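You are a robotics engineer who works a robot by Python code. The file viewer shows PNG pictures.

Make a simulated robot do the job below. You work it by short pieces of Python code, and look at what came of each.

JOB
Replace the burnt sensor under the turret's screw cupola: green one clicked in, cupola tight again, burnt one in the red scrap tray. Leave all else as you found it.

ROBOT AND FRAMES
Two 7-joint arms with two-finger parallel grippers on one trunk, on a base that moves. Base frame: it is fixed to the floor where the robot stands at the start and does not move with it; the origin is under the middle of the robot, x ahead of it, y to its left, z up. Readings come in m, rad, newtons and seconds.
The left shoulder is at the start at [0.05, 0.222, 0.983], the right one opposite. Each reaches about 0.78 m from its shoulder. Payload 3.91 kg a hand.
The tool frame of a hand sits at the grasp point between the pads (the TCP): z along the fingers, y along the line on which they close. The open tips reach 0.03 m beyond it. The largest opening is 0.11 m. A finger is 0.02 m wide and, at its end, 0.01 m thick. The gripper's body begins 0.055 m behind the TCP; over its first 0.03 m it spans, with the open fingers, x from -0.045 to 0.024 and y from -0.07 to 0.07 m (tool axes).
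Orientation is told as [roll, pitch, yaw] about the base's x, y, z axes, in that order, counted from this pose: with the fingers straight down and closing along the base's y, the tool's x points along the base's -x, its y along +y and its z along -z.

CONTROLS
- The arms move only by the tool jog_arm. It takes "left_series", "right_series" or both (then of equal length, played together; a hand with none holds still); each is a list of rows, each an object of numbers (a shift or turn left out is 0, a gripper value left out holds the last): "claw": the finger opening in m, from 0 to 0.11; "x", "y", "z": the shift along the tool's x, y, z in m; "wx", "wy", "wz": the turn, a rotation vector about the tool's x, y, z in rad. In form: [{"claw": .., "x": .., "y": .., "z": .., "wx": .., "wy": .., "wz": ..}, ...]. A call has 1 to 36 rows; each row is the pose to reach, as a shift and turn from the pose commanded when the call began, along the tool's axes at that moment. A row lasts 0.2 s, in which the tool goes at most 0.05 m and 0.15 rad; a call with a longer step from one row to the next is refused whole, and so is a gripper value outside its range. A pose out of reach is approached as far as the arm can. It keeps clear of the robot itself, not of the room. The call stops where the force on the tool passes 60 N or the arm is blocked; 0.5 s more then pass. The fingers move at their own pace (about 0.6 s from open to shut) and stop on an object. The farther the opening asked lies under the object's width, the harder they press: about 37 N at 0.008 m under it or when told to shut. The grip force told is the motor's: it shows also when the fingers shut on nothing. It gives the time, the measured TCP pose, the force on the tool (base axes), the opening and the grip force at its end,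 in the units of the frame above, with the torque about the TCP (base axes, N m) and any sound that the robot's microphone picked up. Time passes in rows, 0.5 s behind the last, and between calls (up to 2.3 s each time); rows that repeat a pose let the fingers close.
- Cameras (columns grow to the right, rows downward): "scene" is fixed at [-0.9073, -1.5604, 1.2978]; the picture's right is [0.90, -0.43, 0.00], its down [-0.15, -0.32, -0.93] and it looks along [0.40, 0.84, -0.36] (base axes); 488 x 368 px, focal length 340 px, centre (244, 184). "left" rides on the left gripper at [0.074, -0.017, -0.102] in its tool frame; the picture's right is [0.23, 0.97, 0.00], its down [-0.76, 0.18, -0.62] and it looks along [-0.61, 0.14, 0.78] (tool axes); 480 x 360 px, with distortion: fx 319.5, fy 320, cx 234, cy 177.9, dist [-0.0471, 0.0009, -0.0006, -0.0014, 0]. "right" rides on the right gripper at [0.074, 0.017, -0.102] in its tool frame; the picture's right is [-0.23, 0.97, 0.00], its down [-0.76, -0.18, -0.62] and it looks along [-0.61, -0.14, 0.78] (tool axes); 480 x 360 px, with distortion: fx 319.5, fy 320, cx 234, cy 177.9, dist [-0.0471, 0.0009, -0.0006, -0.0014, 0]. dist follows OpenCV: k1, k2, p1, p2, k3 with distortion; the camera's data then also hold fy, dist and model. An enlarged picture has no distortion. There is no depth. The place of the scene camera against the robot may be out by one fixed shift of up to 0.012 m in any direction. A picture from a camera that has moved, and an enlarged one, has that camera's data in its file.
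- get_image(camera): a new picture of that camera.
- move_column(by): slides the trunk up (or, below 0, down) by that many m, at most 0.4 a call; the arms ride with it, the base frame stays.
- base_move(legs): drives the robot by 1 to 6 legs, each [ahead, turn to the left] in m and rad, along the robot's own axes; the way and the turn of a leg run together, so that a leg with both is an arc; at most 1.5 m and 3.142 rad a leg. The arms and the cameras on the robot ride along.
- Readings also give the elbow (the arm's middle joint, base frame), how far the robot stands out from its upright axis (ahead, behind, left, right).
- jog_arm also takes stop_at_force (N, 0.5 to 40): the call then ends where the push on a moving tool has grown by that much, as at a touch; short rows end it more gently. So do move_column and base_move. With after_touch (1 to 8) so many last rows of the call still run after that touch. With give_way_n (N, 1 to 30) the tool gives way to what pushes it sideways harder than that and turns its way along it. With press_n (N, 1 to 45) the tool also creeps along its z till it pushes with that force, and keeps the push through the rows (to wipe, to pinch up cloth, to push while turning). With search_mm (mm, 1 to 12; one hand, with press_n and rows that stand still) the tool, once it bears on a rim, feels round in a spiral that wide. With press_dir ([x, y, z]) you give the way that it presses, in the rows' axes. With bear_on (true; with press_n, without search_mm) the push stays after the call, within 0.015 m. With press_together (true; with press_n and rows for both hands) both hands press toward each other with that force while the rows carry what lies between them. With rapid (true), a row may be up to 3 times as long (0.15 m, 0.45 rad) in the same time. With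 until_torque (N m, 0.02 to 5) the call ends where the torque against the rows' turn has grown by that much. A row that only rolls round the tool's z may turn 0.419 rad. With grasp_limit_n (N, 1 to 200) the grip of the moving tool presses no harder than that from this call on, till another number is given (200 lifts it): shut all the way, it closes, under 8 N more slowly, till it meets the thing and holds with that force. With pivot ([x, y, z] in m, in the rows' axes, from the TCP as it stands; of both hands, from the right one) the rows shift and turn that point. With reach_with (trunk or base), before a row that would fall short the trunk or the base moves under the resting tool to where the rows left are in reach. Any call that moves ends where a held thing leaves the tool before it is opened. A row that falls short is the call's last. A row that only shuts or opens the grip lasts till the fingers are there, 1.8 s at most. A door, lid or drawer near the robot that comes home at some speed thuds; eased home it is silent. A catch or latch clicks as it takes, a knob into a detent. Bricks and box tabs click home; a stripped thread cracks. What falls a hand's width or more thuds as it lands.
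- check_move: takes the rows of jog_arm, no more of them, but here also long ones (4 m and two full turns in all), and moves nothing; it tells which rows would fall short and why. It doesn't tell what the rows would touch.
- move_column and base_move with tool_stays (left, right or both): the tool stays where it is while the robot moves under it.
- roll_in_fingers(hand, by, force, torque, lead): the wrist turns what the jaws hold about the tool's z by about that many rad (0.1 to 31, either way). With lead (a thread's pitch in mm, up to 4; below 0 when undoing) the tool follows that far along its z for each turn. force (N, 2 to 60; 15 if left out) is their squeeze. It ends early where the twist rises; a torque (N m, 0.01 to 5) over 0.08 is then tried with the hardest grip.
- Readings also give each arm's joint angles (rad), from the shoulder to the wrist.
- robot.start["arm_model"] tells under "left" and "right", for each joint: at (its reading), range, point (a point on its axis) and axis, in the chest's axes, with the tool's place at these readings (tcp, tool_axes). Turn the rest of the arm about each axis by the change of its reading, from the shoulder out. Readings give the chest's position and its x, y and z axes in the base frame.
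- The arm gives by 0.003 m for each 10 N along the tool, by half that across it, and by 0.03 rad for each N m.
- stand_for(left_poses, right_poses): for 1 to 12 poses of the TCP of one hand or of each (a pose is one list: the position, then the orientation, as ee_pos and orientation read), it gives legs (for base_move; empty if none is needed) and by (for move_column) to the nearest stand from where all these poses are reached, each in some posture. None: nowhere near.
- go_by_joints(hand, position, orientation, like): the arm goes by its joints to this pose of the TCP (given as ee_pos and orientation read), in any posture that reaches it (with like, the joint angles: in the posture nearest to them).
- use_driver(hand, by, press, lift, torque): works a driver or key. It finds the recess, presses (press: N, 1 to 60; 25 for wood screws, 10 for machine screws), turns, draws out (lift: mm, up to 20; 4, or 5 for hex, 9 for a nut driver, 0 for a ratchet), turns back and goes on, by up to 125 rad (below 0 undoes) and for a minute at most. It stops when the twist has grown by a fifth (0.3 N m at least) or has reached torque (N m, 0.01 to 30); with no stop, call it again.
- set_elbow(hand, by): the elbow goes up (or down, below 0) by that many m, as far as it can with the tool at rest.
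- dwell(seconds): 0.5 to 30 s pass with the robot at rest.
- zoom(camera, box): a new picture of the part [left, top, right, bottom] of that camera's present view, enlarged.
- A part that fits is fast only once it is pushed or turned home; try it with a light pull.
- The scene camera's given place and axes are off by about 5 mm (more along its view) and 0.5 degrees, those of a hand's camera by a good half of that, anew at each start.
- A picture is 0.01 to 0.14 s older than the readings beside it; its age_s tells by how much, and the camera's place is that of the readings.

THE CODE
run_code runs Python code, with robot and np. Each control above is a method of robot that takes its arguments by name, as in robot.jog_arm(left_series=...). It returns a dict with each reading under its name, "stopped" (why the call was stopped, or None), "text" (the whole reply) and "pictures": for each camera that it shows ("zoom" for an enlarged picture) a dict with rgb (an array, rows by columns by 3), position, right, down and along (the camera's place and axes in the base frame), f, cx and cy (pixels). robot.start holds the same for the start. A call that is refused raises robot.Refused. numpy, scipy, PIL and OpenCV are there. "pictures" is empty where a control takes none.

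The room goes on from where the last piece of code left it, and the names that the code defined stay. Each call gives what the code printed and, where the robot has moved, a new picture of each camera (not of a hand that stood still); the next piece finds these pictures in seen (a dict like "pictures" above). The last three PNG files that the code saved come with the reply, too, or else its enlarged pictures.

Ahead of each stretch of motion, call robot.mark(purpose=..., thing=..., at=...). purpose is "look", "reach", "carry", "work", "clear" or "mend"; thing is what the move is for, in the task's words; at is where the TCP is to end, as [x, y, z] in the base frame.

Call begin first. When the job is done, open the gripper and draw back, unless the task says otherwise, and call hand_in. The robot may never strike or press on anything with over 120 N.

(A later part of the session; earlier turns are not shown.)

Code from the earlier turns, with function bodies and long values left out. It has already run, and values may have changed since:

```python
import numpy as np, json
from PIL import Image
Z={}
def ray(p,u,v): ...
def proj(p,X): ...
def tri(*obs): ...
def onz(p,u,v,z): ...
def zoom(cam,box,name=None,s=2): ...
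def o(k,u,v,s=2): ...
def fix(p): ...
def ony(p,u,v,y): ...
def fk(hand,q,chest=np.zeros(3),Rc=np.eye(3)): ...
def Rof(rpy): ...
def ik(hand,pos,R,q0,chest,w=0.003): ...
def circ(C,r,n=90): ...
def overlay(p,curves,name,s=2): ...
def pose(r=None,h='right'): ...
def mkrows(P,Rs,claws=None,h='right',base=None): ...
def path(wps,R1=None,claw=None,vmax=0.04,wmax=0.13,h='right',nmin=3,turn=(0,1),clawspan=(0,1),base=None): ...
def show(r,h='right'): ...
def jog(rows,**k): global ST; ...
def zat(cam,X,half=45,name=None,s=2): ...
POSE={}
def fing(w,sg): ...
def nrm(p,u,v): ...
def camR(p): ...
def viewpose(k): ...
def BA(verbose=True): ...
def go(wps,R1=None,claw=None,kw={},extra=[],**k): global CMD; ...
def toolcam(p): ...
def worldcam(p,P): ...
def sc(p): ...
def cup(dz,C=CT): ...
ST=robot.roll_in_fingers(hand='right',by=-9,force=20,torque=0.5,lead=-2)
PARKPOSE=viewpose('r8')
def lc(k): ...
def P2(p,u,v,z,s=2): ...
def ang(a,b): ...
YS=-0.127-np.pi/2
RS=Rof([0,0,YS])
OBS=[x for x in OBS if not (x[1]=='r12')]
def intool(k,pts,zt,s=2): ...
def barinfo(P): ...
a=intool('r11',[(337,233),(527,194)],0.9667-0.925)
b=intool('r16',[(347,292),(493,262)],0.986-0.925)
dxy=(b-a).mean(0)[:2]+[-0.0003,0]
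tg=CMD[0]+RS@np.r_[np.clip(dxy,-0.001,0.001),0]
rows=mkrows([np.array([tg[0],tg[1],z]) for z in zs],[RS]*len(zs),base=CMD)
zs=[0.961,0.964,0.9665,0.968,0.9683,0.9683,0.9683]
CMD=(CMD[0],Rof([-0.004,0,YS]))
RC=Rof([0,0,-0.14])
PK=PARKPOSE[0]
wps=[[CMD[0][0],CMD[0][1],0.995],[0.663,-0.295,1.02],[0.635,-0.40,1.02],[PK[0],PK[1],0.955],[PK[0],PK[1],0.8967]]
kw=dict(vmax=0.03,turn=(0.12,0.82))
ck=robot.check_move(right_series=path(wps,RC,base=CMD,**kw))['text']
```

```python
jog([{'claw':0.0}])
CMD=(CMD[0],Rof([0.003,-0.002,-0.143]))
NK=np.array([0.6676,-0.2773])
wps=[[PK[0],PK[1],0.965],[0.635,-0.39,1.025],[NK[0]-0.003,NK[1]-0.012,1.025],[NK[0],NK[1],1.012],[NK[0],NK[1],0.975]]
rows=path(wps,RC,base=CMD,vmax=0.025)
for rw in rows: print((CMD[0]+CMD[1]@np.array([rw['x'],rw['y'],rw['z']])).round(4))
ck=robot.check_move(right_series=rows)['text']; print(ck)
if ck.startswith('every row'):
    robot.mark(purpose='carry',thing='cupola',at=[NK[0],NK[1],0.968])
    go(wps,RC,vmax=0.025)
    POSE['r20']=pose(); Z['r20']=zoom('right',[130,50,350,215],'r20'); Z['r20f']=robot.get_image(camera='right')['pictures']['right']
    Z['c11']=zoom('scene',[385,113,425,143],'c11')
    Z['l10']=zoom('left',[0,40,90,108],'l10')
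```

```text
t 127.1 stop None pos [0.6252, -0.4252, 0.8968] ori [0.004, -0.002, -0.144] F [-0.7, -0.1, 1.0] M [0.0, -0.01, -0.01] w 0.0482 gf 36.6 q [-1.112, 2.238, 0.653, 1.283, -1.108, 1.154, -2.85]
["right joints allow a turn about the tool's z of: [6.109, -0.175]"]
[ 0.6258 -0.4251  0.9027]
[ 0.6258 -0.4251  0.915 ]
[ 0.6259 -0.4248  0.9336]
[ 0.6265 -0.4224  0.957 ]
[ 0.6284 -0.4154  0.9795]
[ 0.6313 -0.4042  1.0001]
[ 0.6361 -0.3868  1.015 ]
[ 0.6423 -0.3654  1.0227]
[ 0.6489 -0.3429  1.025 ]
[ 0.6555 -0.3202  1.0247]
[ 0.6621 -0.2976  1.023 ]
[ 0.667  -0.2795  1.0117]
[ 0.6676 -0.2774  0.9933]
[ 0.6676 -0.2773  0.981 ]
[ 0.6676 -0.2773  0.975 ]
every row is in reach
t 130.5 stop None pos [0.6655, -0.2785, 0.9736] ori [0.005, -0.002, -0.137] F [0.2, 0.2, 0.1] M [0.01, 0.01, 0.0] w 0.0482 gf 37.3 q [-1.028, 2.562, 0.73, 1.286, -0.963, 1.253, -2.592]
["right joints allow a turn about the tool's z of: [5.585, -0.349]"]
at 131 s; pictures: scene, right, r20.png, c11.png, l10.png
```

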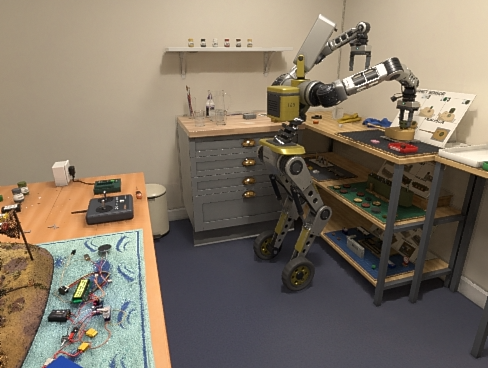

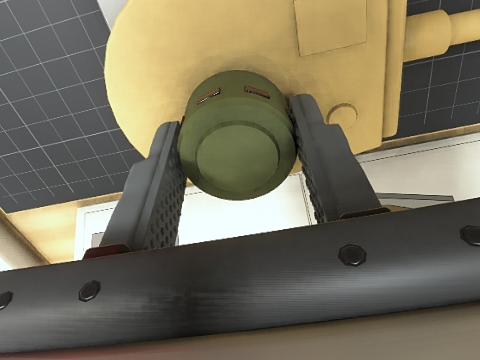

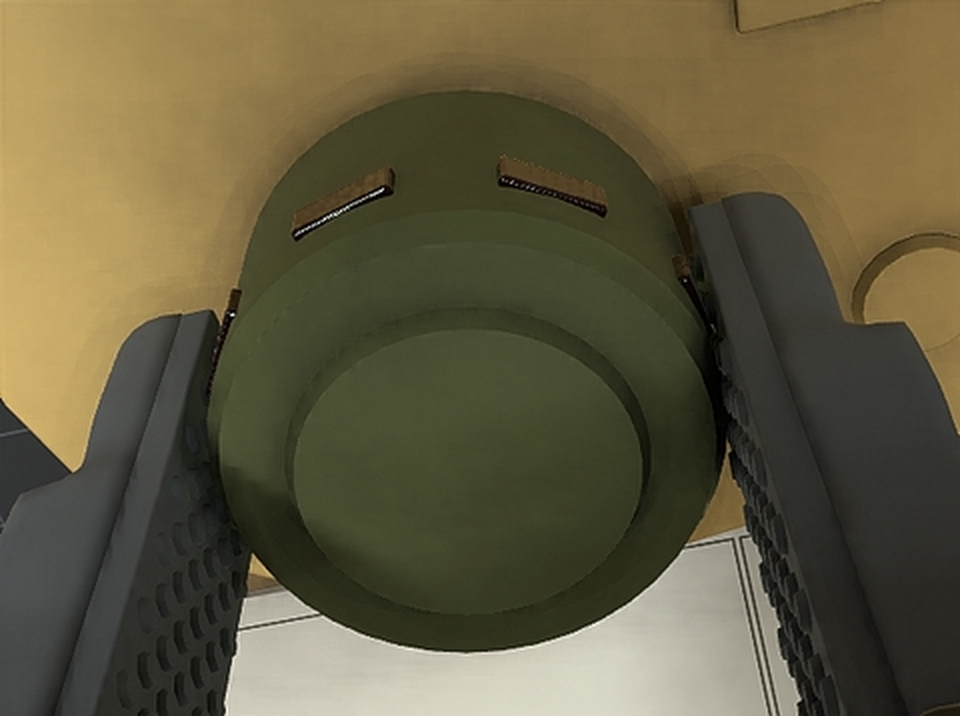

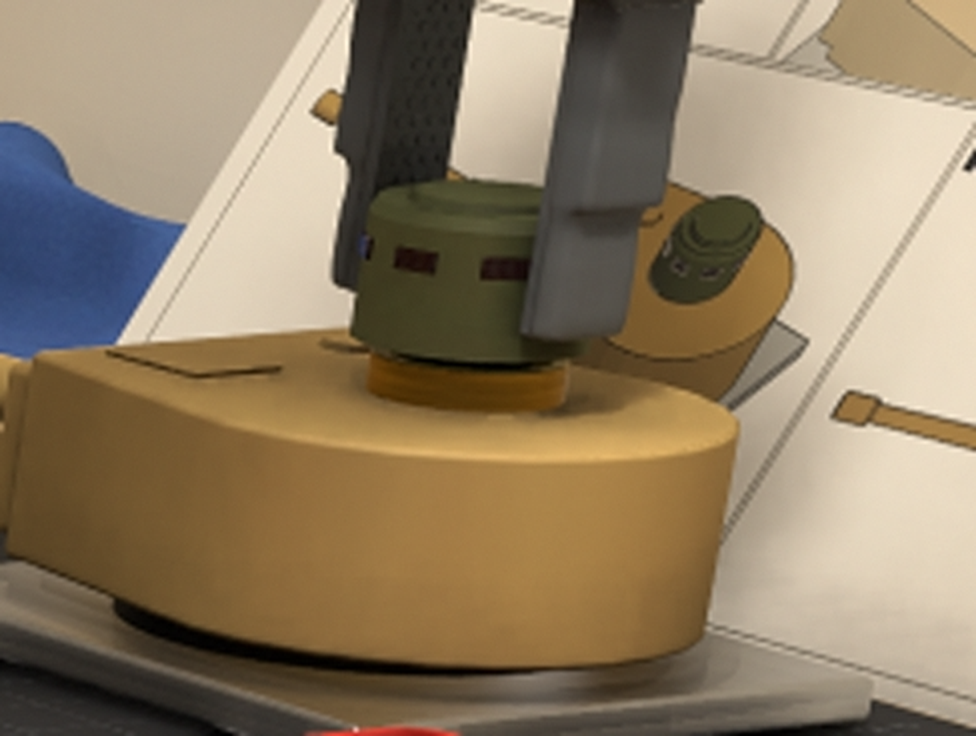

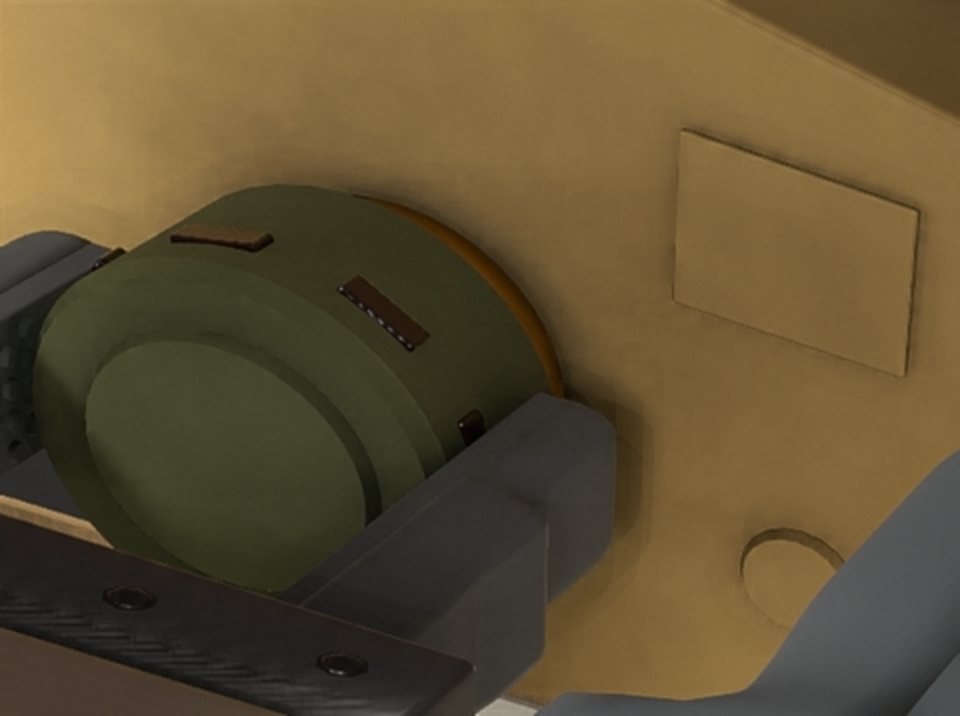

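```python
OBS+=[('h1','l10','l10',682,129,2),('h2','l10','l10',919,210,2),('h3','l10','l10',906,376,2),('h4','l10','l10',675,300,2),
('ct2','l10','l10',226,466,2),('ct2','r20','r20',468,471,2),('ct2','s','c11',488,195,2),('h4','r20','r20',738,32,2),('h1','r20','r20f',293,-1,1)][:-1]
OBS+=[('h4','r7','r7',369,13,1),('ct1','r7','r7',233,236,1),('ct1','s','c3',492,204,2)]
D,TP,MNT,SC=BA(False)
for n in ['top','bt','ct1','ct2']: print(n,D['X'][n])
print(TP['r7'][0],TP['r20'][0],TP['r20'][1].T@(D['X']['ct2']-TP['r20'][0]))
X2=D['X']['ct2']
overlay(lc('l10'),cup(0,X2),'o1')
Image.fromarray(np.hstack([Z[k]['rgb'][80:220,150:320] for k in ['c','c3','c11']])).resize((1530,420),Image.LANCZOS).save('cmp.png')
```

```text
top [ 0.6672 -0.2776  0.9577]
bt [ 0.6672 -0.2777  0.9507]
ct1 [ 0.6675 -0.2777  0.9675]
ct2 [ 0.6658 -0.2773  0.9695]
[ 0.6677 -0.2779  0.9728] [ 0.6664 -0.2776  0.9743] [0.0006 0.0003 0.0048]
at 131 s; pictures: o1.png, cmp.png
```

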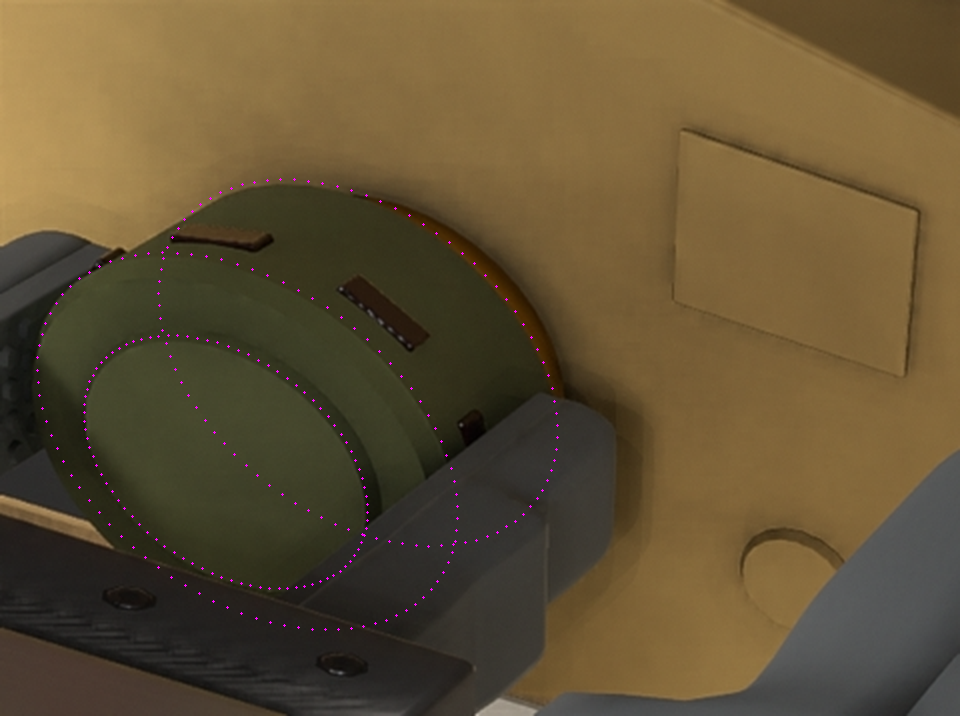

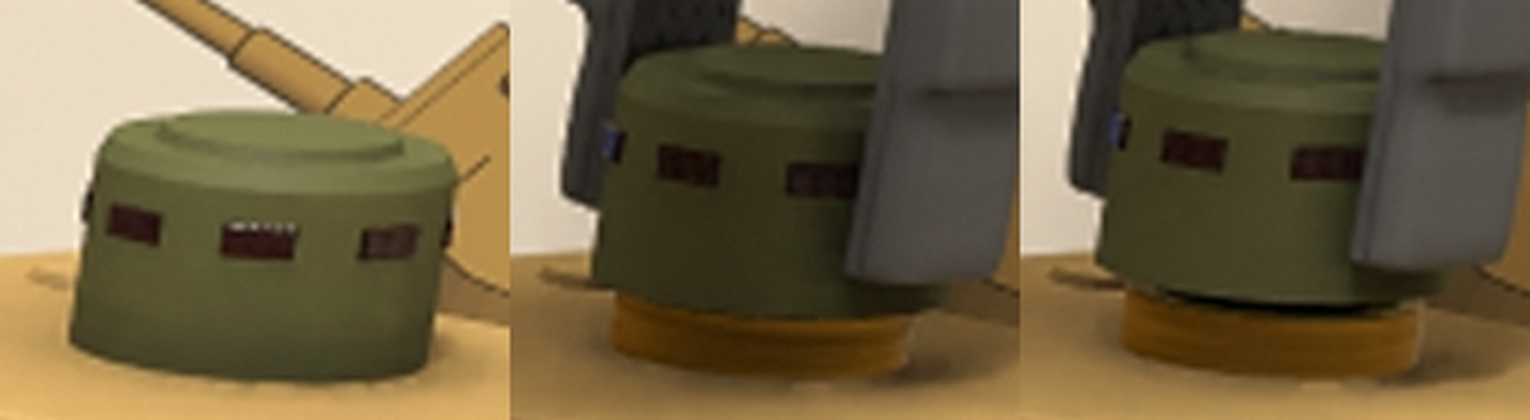

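```python
CMD=(TP['r20'][0],RC); ax=CMD[0][:2]+[0.0012,-0.0002]
zs=[0.9735,0.972,0.9705,0.969,0.968,0.967,0.966,0.965,0.964,0.963]
r=jog(mkrows([np.array([ax[0],ax[1],z]) for z in zs],[RC]*len(zs),base=CMD),stop_at_force=4)
POSE['r21']=pose(); Z['r21']=zoom('right',[130,50,350,215])
Z['c12']=zoom('scene',[385,113,425,143])
Image.fromarray(np.hstack([Z[k]['rgb'][80:220,150:320] for k in ['c','c2','c12']])).resize((1530,420),Image.LANCZOS).save('cmp.png')
print(viewpose('r21')[0])
```

```text
t 132.8 stop stopped in row 9 (right hand): the force on the tool changed by as much as was asked; the commanded pose now lies on the row's line, as far along as the tool got pos [0.6678, -0.2786, 0.968] ori [0.005, -0.001, -0.137] F [0.9, 0.2, 0.2] M [0.02, 0.09, 0.03] w 0.0482 gf 37.1 q [-1.042, 2.566, 0.728, 1.281, -0.965, 1.241, -2.595]
["right joints allow a turn about the tool's z of: [5.585, -0.349]", "stopped in row 9 (right hand): the force on the tool changed by as much as was asked; the commanded pose now lies on the row's line, as far along as the tool got"]
[ 0.6682 -0.2777  0.9677]
at 133 s; pictures: scene, right, cmp.png
```

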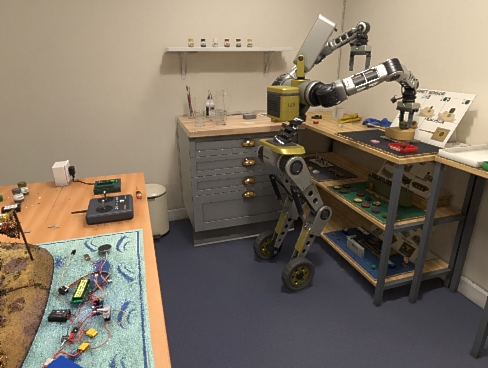

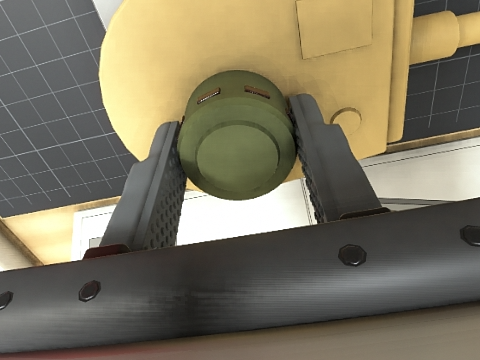

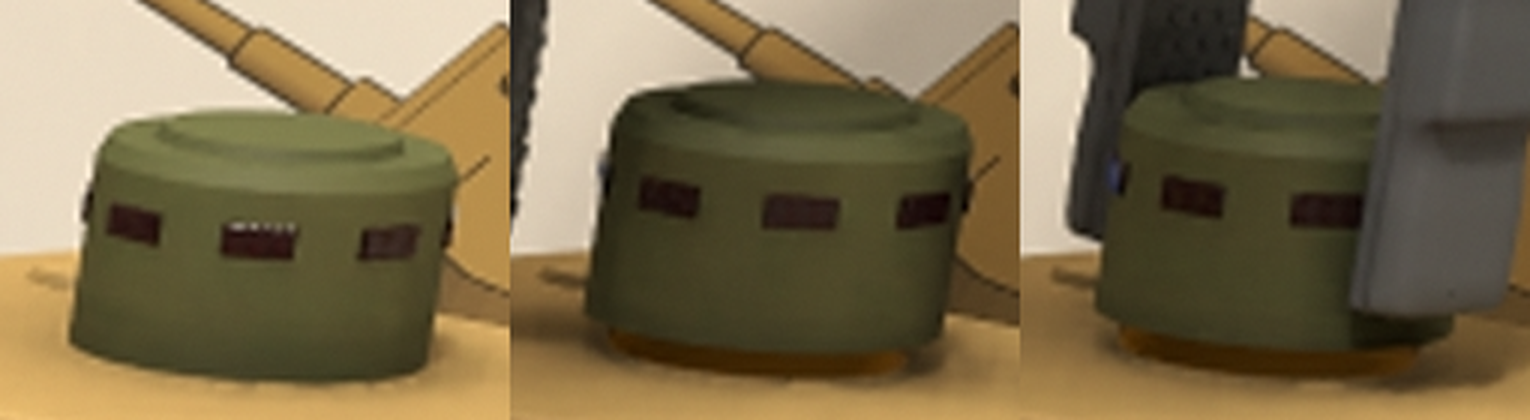

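```python
robot.mark(purpose='work',thing='cupola',at=[ax[0],ax[1],0.963])
def ramp(A,step=0.27):
    for n in range(3,37):
        t=(np.arange(n)+0.5)/n; v=np.minimum(1,np.minimum(t,1-t)/0.15+0.15); u=np.cumsum(v)/v.sum()
        if np.diff(np.r_[0,u]).max()*abs(A)<=step: return u*A
    raise ValueError
rows=[{'wz':float(a)} for a in ramp(5.3,0.24)]
print(len(rows))
r=jog(rows,press_n=4,until_torque=0.4)
Z['c13']=zoom('scene',[385,113,425,143])
Image.fromarray(np.hstack([Z[k]['rgb'][80:220,150:320] for k in ['c','c12','c13']])).resize((1530,420),Image.LANCZOS).save('cmp.png')
```

```text
25
t 138.1 stop None pos [0.666, -0.2777, 0.9664] ori [-0.001, 0.002, 0.843] F [-0.4, 0.0, 3.0] M [0.2, 0.37, 0.01] w 0.0482 gf 36.1 q [-1.035, 2.581, 0.7, 1.276, -0.941, 1.229, 2.695]
["right joints allow a turn about the tool's z of: [0.175, -5.76]"]
at 138 s; pictures: scene, right, cmp.png
```

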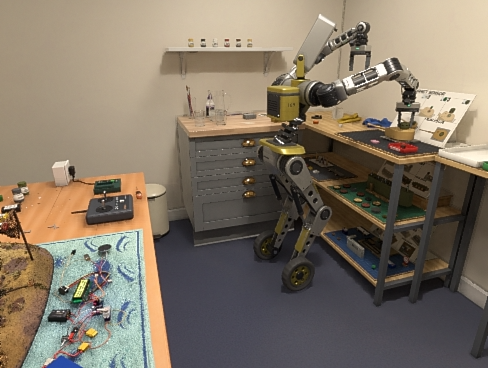

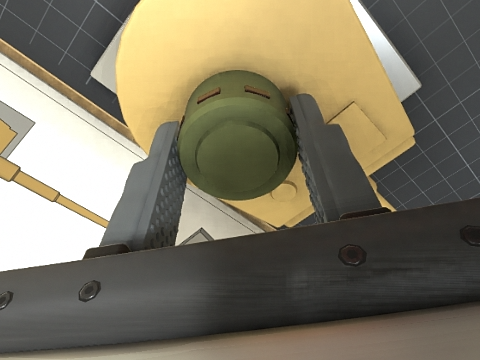

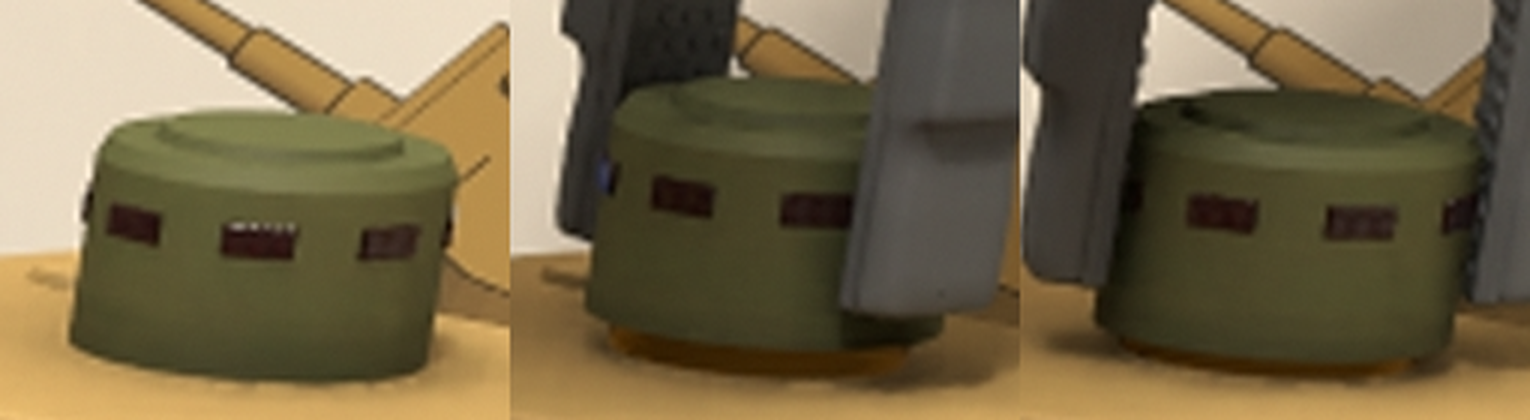

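```python
jog([{'claw':0.06}]+[{'wz':float(a)} for a in ramp(-5.45,0.38)])
POSE['r22']=pose(); Z['r22']=zoom('right',[130,50,350,215])
overlay(toolcam(Z['r22']),[circ([0,0,0.0047],0.0162),circ([0,0,0.0102],0.0243),circ([0,0,0.0377],0.0245)],'o1')
jog([{'claw':0.0}])
r=jog([{'wz':float(a)} for a in ramp(5.5,0.26)],press_n=3,until_torque=0.3)
Z['c14']=zoom('scene',[385,113,425,143])
Image.fromarray(np.hstack([Z[k]['rgb'][80:220,150:320] for k in ['c','c13','c14']])).resize((1530,420),Image.LANCZOS).save('cmp.png')
```

```text
t 142.2 stop None pos [0.6674, -0.2765, 0.9652] ori [-0.006, -0.003, 0.014] F [-0.3, 0.0, -0.1] M [-0.01, 0.0, 0.01] w 0.0603 gf 0.0 q [-1.168, 2.485, 0.97, 1.283, -1.169, 1.349, -2.67]
["right joints allow a turn about the tool's z of: [5.585, -0.175]"]
t 143.2 stop None pos [0.6673, -0.2768, 0.9652] ori [-0.006, -0.003, 0.014] F [-0.4, -0.7, -1.0] M [-0.01, 0.02, 0.0] w 0.0487 gf 37.1 q [-1.166, 2.485, 0.97, 1.283, -1.168, 1.349, -2.672]
["right joints allow a turn about the tool's z of: [5.585, -0.175]"]
t 148.6 stop None pos [0.668, -0.2781, 0.9629] ori [-0.007, -0.003, 0.793] F [-1.3, -0.3, 2.2] M [0.02, 0.02, 0.01] w 0.0487 gf 36.7 q [-1.038, 2.58, 0.696, 1.286, -0.951, 1.211, 2.756]
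["right joints allow a turn about the tool's z of: [0.175, -5.76]"]
at 149 s; pictures: scene, right, o1.png, cmp.png
```

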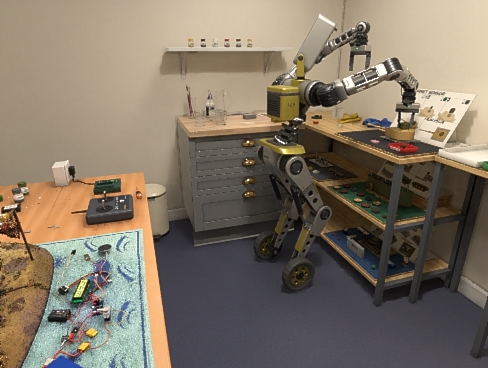

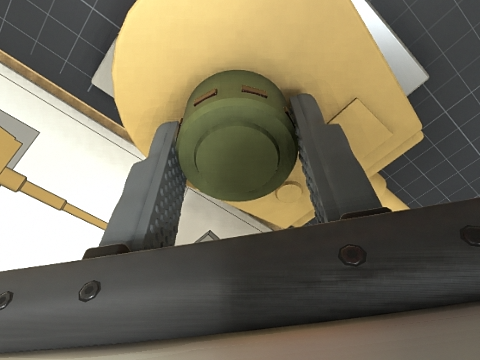

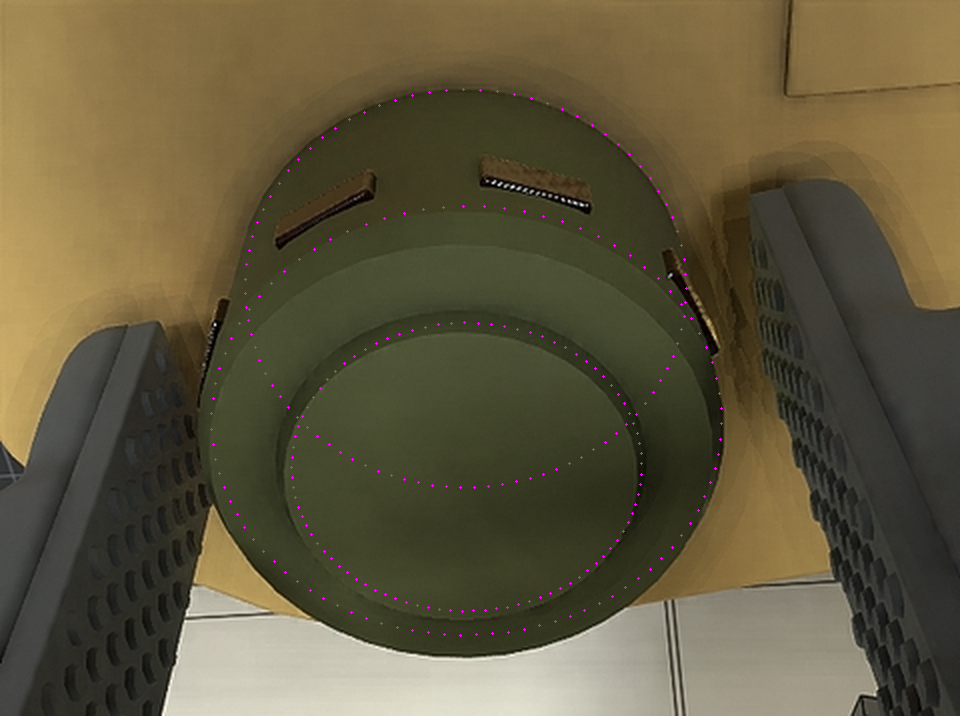

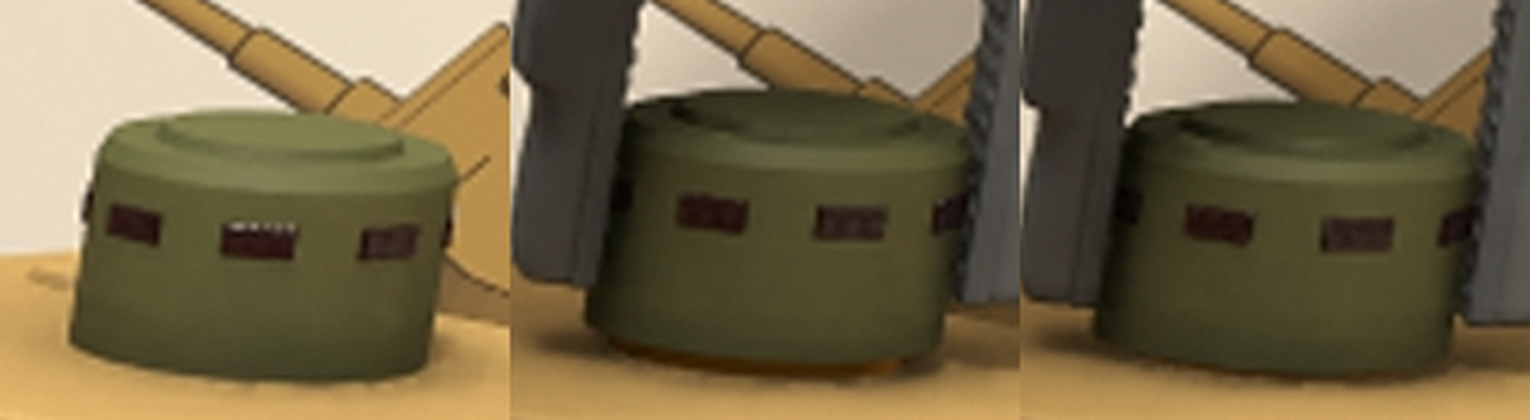

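```python
jog([{'claw':0.06}]+[{'wz':float(a)} for a in ramp(-5.45,0.38)])
jog([{'claw':0.0}]); Y0=ST['right_orientation'][2]
st=[0.08,0.16,0.22]+[0.25]*12+[0.2,0.15,0.12,0.1]+[0.08]*17
A=np.cumsum(st); print(len(A),A[-1])
r=jog([{'wz':float(a)} for a in A],press_n=3,until_torque=0.2)
print('turned',(Y0-ST['right_orientation'][2])%(2*np.pi))
Z['c15']=zoom('scene',[385,113,425,143])
Image.fromarray(np.hstack([Z[k]['rgb'][80:220,150:320] for k in ['c','c14','c15']])).resize((1530,420),Image.LANCZOS).save('cmp.png')
```

```text
t 152.8 stop None pos [0.6676, -0.2771, 0.9611] ori [-0.003, -0.003, -0.033] F [1.2, -0.7, 0.8] M [-0.01, 0.0, -0.02] w 0.0593 gf 0.0 q [-1.18, 2.482, 0.979, 1.283, -1.175, 1.346, -2.623]
["right joints allow a turn about the tool's z of: [5.585, -0.349]"]
t 153.8 stop None pos [0.6674, -0.2775, 0.961] ori [-0.003, -0.002, -0.037] F [-0.1, 0.3, -0.3] M [0.01, -0.02, -0.02] w 0.0486 gf 37.5 q [-1.18, 2.48, 0.979, 1.285, -1.175, 1.346, -2.62]
["right joints allow a turn about the tool's z of: [5.585, -0.349]"]
36 5.3900000000000015
t 160.1 stop stopped in row 28 (right hand): the torque grew by the amount asked; the commanded pose is now the measured one pos [0.6661, -0.2777, 0.9588] ori [0.002, -0.002, 1.556] F [-0.4, 1.5, 0.6] M [-0.02, -0.01, -0.2] w 0.0486 gf 36.9 q [-1.049, 2.578, 0.7, 1.283, -0.949, 1.21, 1.99]
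["right joints allow a turn about the tool's z of: [0.873, -5.061]", 'stopped in row 28 (right hand): the torque grew by the amount asked; the commanded pose is now the measured one']
turned 4.690185307179586
at 160 s; pictures: scene, right, cmp.png
```

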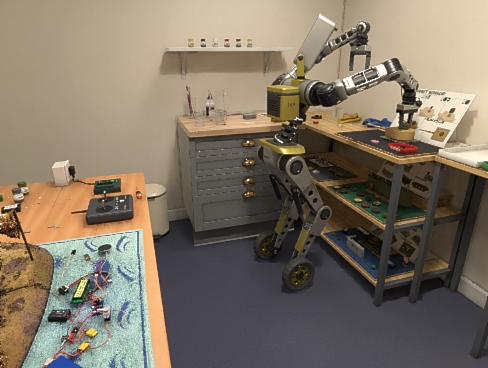

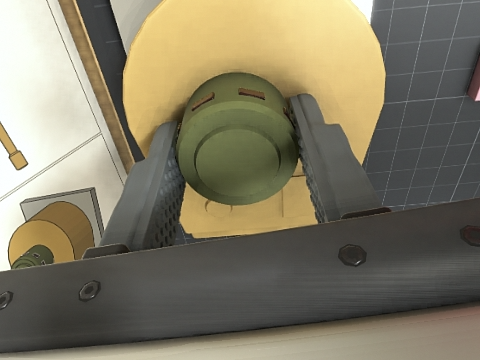

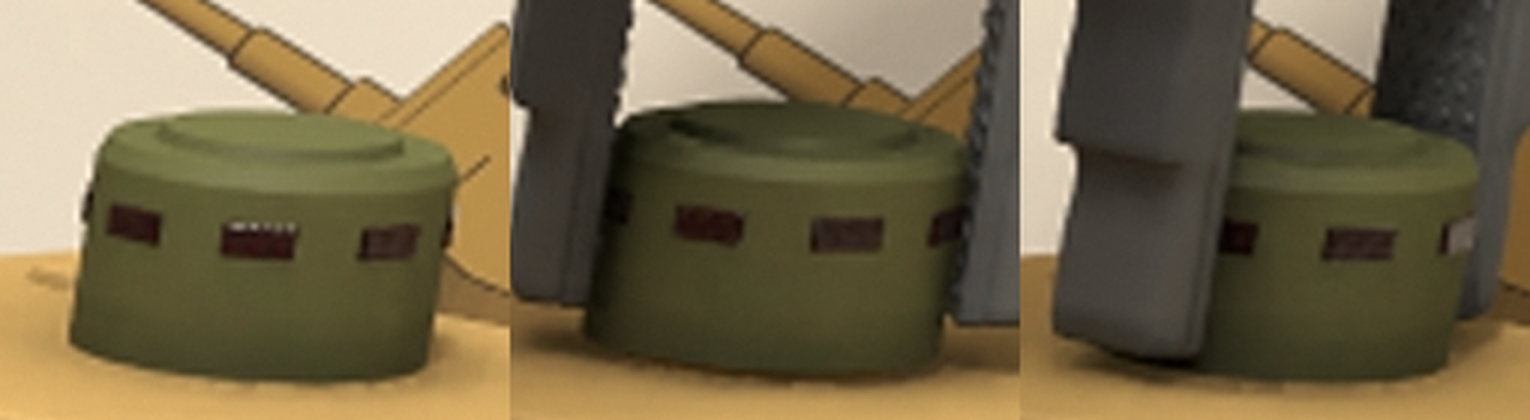

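```python
r=jog([{'wz':float(a)} for a in [0.03,0.06,0.09,0.12,0.15,0.15,0.15]],until_torque=0.8)
print('turned',(Y0-ST['right_orientation'][2])%(2*np.pi))
Z['r23']=zoom('right',[130,50,350,215],'r23')
Z['l11']=zoom('left',[0,10,240,190],'l11')
```

```text
t 161.6 stop None pos [0.6661, -0.2777, 0.9588] ori [-0.001, -0.001, 1.425] F [-0.3, -0.7, -0.3] M [0.03, 0.01, 0.3] w 0.0486 gf 36.7 q [-1.059, 2.569, 0.719, 1.285, -0.969, 1.218, 2.129]
["right joints allow a turn about the tool's z of: [0.873, -5.061]"]
turned 4.8211853071795865
at 162 s; pictures: scene, right, r23.png, l11.png
```

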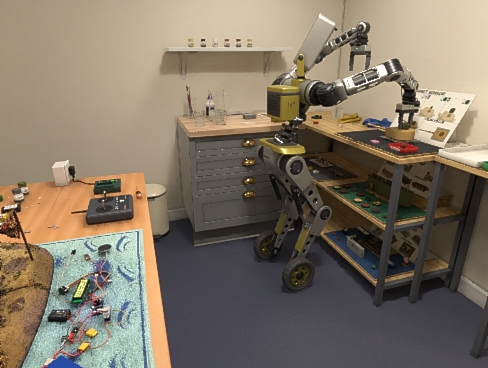

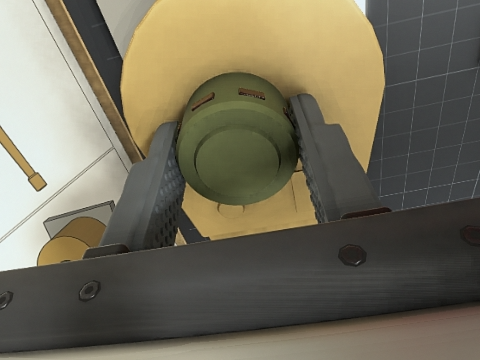

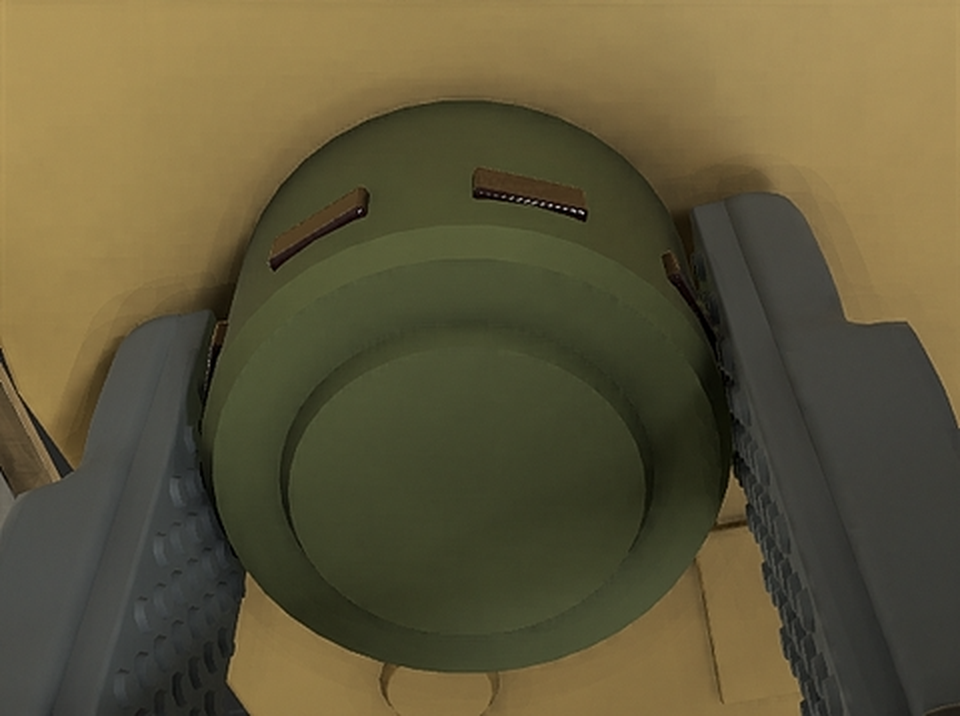

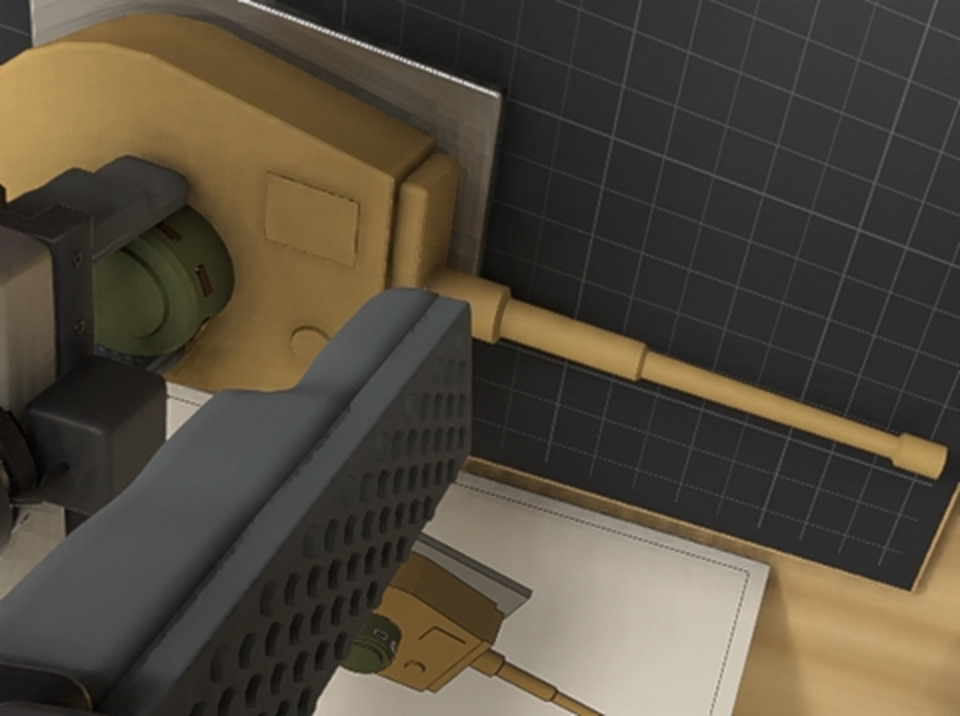

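```python
r=jog([{'wz':float(a)} for a in [0.03,0.06,0.09,0.12,0.15,0.18,0.21,0.21,0.21]],until_torque=0.3)
print('turned',(Y0-ST['right_orientation'][2])%(2*np.pi))
Z['r24']=zoom('right',[130,50,350,215],'r24')
Z['l12']=zoom('left',[0,10,240,190],'l12')
```

```text
t 163.1 stop stopped in row 5 (right hand): the torque grew by the amount asked; the commanded pose is now the measured one pos [0.6662, -0.2775, 0.9587] ori [-0.002, 0.0, 1.319] F [0.9, 1.2, 0.8] M [-0.05, 0.05, -0.24] w 0.0487 gf 37.4 q [-1.061, 2.567, 0.726, 1.285, -0.976, 1.22, 2.238]
["right joints allow a turn about the tool's z of: [0.698, -5.236]", 'stopped in row 5 (right hand): the torque grew by the amount asked; the commanded pose is now the measured one']
turned 4.927185307179586
at 163 s; pictures: scene, right, r24.png, l12.png
```

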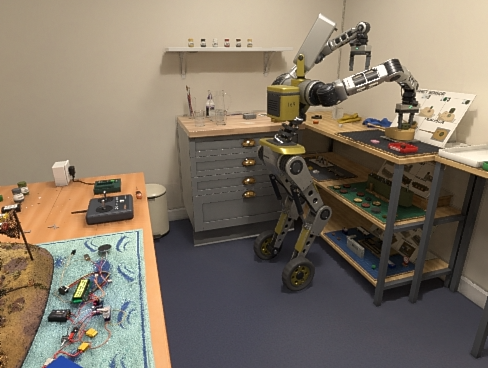

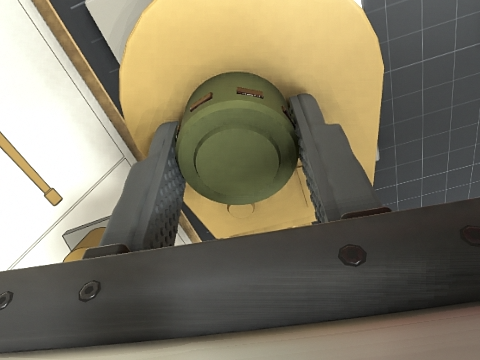

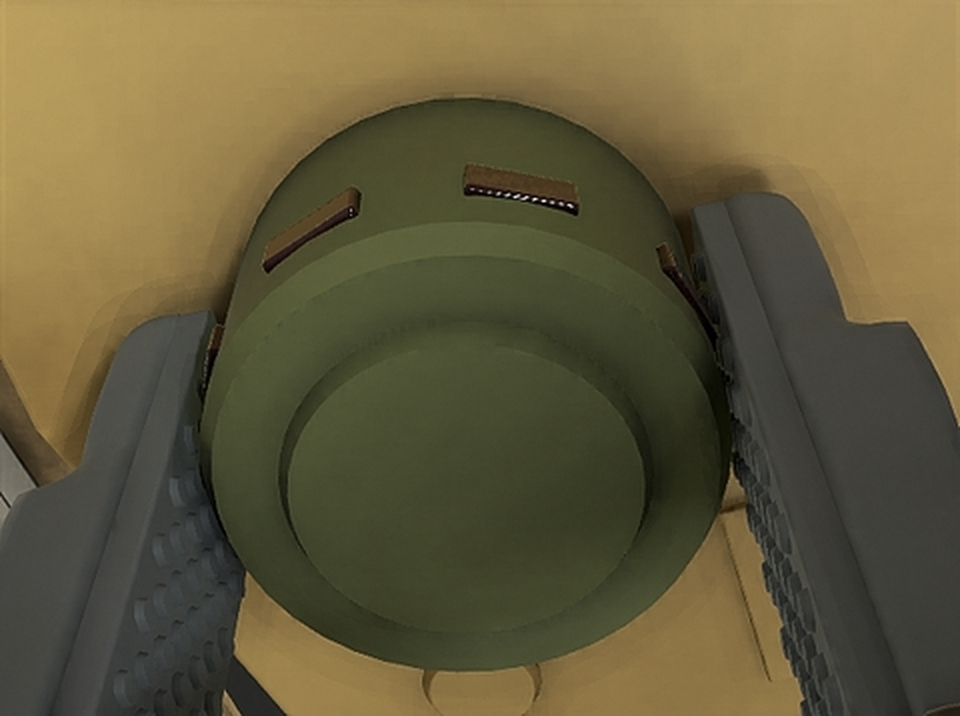

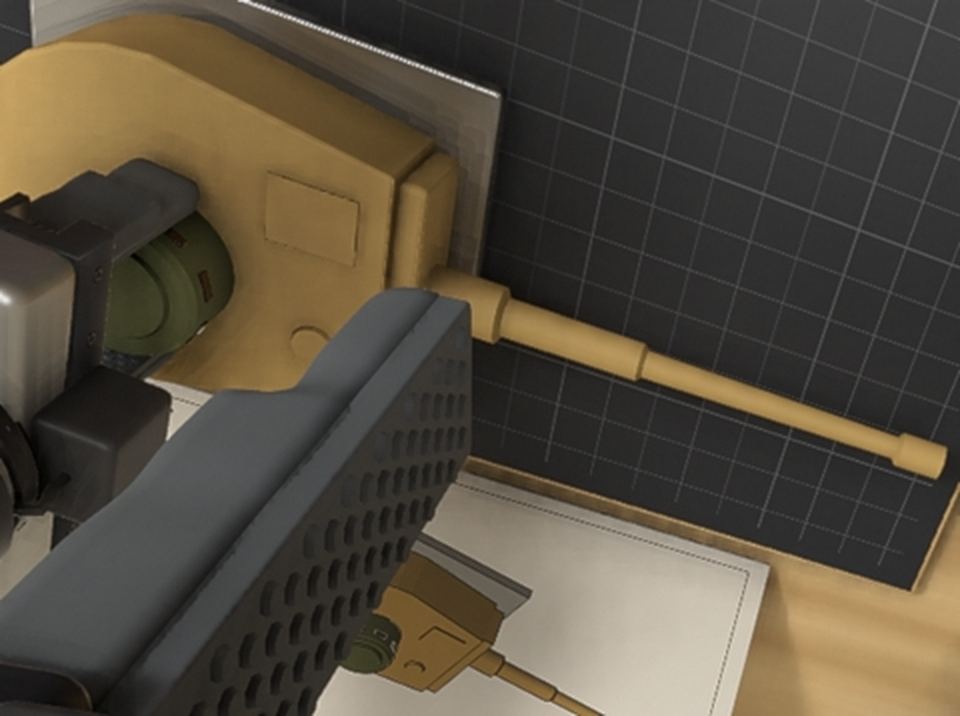

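```python
r=jog([{'wz':float(a)} for a in [0.012,0.022,0.032,0.032,0.032]])
print('turned',(Y0-ST['right_orientation'][2])%(2*np.pi))
Z['r25']=zoom('right',[130,50,350,215],'r25')
```

```text
t 164.1 stop None pos [0.6662, -0.2775, 0.9587] ori [-0.003, -0.001, 1.305] F [0.5, -0.2, 0.7] M [0.02, 0.0, 0.34] w 0.0487 gf 36.8 q [-1.059, 2.569, 0.723, 1.285, -0.972, 1.22, 2.251]
["right joints allow a turn about the tool's z of: [0.698, -5.236]"]
turned 4.941185307179587
at 164 s; pictures: scene, r25.png
```

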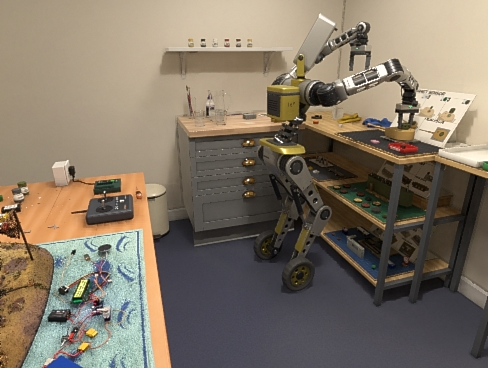

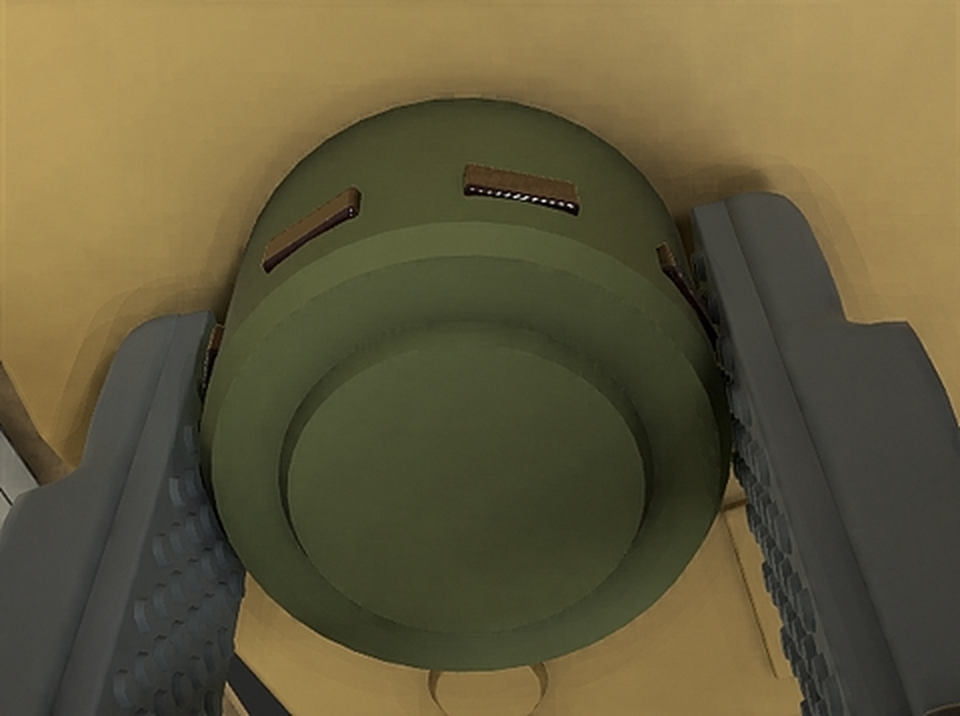

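```python
r=jog([{'wz':float(a)} for a in [0.01,0.02,0.02,0.02]])
print('turned',(Y0-ST['right_orientation'][2])%(2*np.pi))
Z['r26']=zoom('right',[130,50,350,215],'r26')
```

```text
t 165.0 stop None pos [0.6662, -0.2773, 0.9587] ori [-0.001, 0.0, 1.295] F [0.5, 0.0, 0.5] M [0.0, 0.01, 0.65] w 0.0487 gf 37.5 q [-1.059, 2.571, 0.721, 1.283, -0.97, 1.218, 2.258]
["right joints allow a turn about the tool's z of: [0.698, -5.236]"]
turned 4.951185307179586
at 165 s; pictures: scene, r26.png
```

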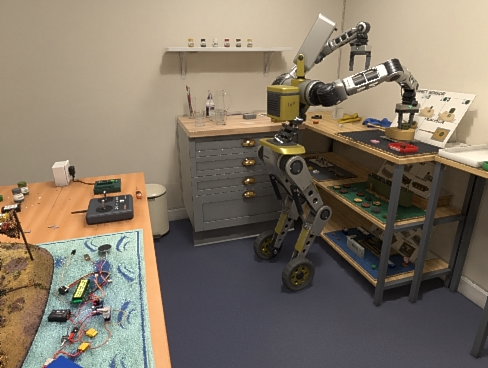

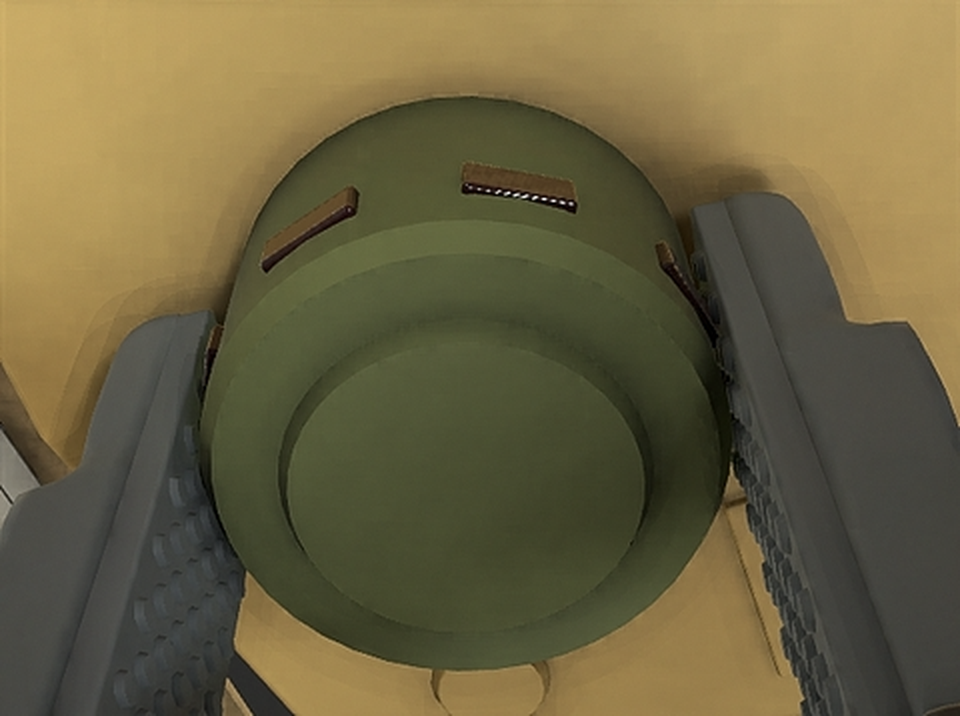

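```python
robot.mark(purpose='clear',thing='cupola',at=[0.58,-0.31,1.09])
jog([{'claw':0.08}])
CMD=pose()
wps=[[CMD[0][0],CMD[0][1],1.0],[CMD[0][0]-0.005,CMD[0][1],1.05],[0.58,-0.31,1.09]]
ck=robot.check_move(right_series=path(wps,base=CMD,vmax=0.03))['text']; print(ck)
if ck.startswith('every row'): go(wps,vmax=0.03)
Z['c16']=zoom('scene',[385,113,425,143])
Image.fromarray(np.hstack([Z[k]['rgb'][80:220,150:320] for k in ['c','c16']])).resize((1360,560),Image.LANCZOS).save('cmp.png')
Z['sE']=zoom('scene',[360,110,440,170])
Image.fromarray(np.hstack([Z['s1']['rgb'],Z['sE']['rgb']])).resize((1464,552),Image.LANCZOS).save('cmp2.png')
Z['lE']=zoom('left',[0,10,240,190],'lE')
```

```text
t 165.6 stop None pos [0.6661, -0.2774, 0.9587] ori [0.0, 0.0, 1.273] F [-0.4, -0.1, -0.2] M [-0.01, 0.02, 0.0] w 0.0797 gf 0.1 q [-1.058, 2.573, 0.717, 1.283, -0.967, 1.216, 2.281]
["right joints allow a turn about the tool's z of: [0.698, -5.236]"]
every row is in reach
t 167.6 stop None pos [0.5808, -0.309, 1.0911] ori [-0.002, 0.001, 1.27] F [-0.2, -0.3, 0.0] M [-0.01, 0.0, -0.01] w 0.0797 gf 0.1 q [-0.637, 2.332, 0.724, 1.581, -0.984, 1.503, 2.354]
["right joints allow a turn about the tool's z of: [0.698, -5.411]"]
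at 168 s; pictures: scene, right, cmp.png, cmp2.png, lE.png
```

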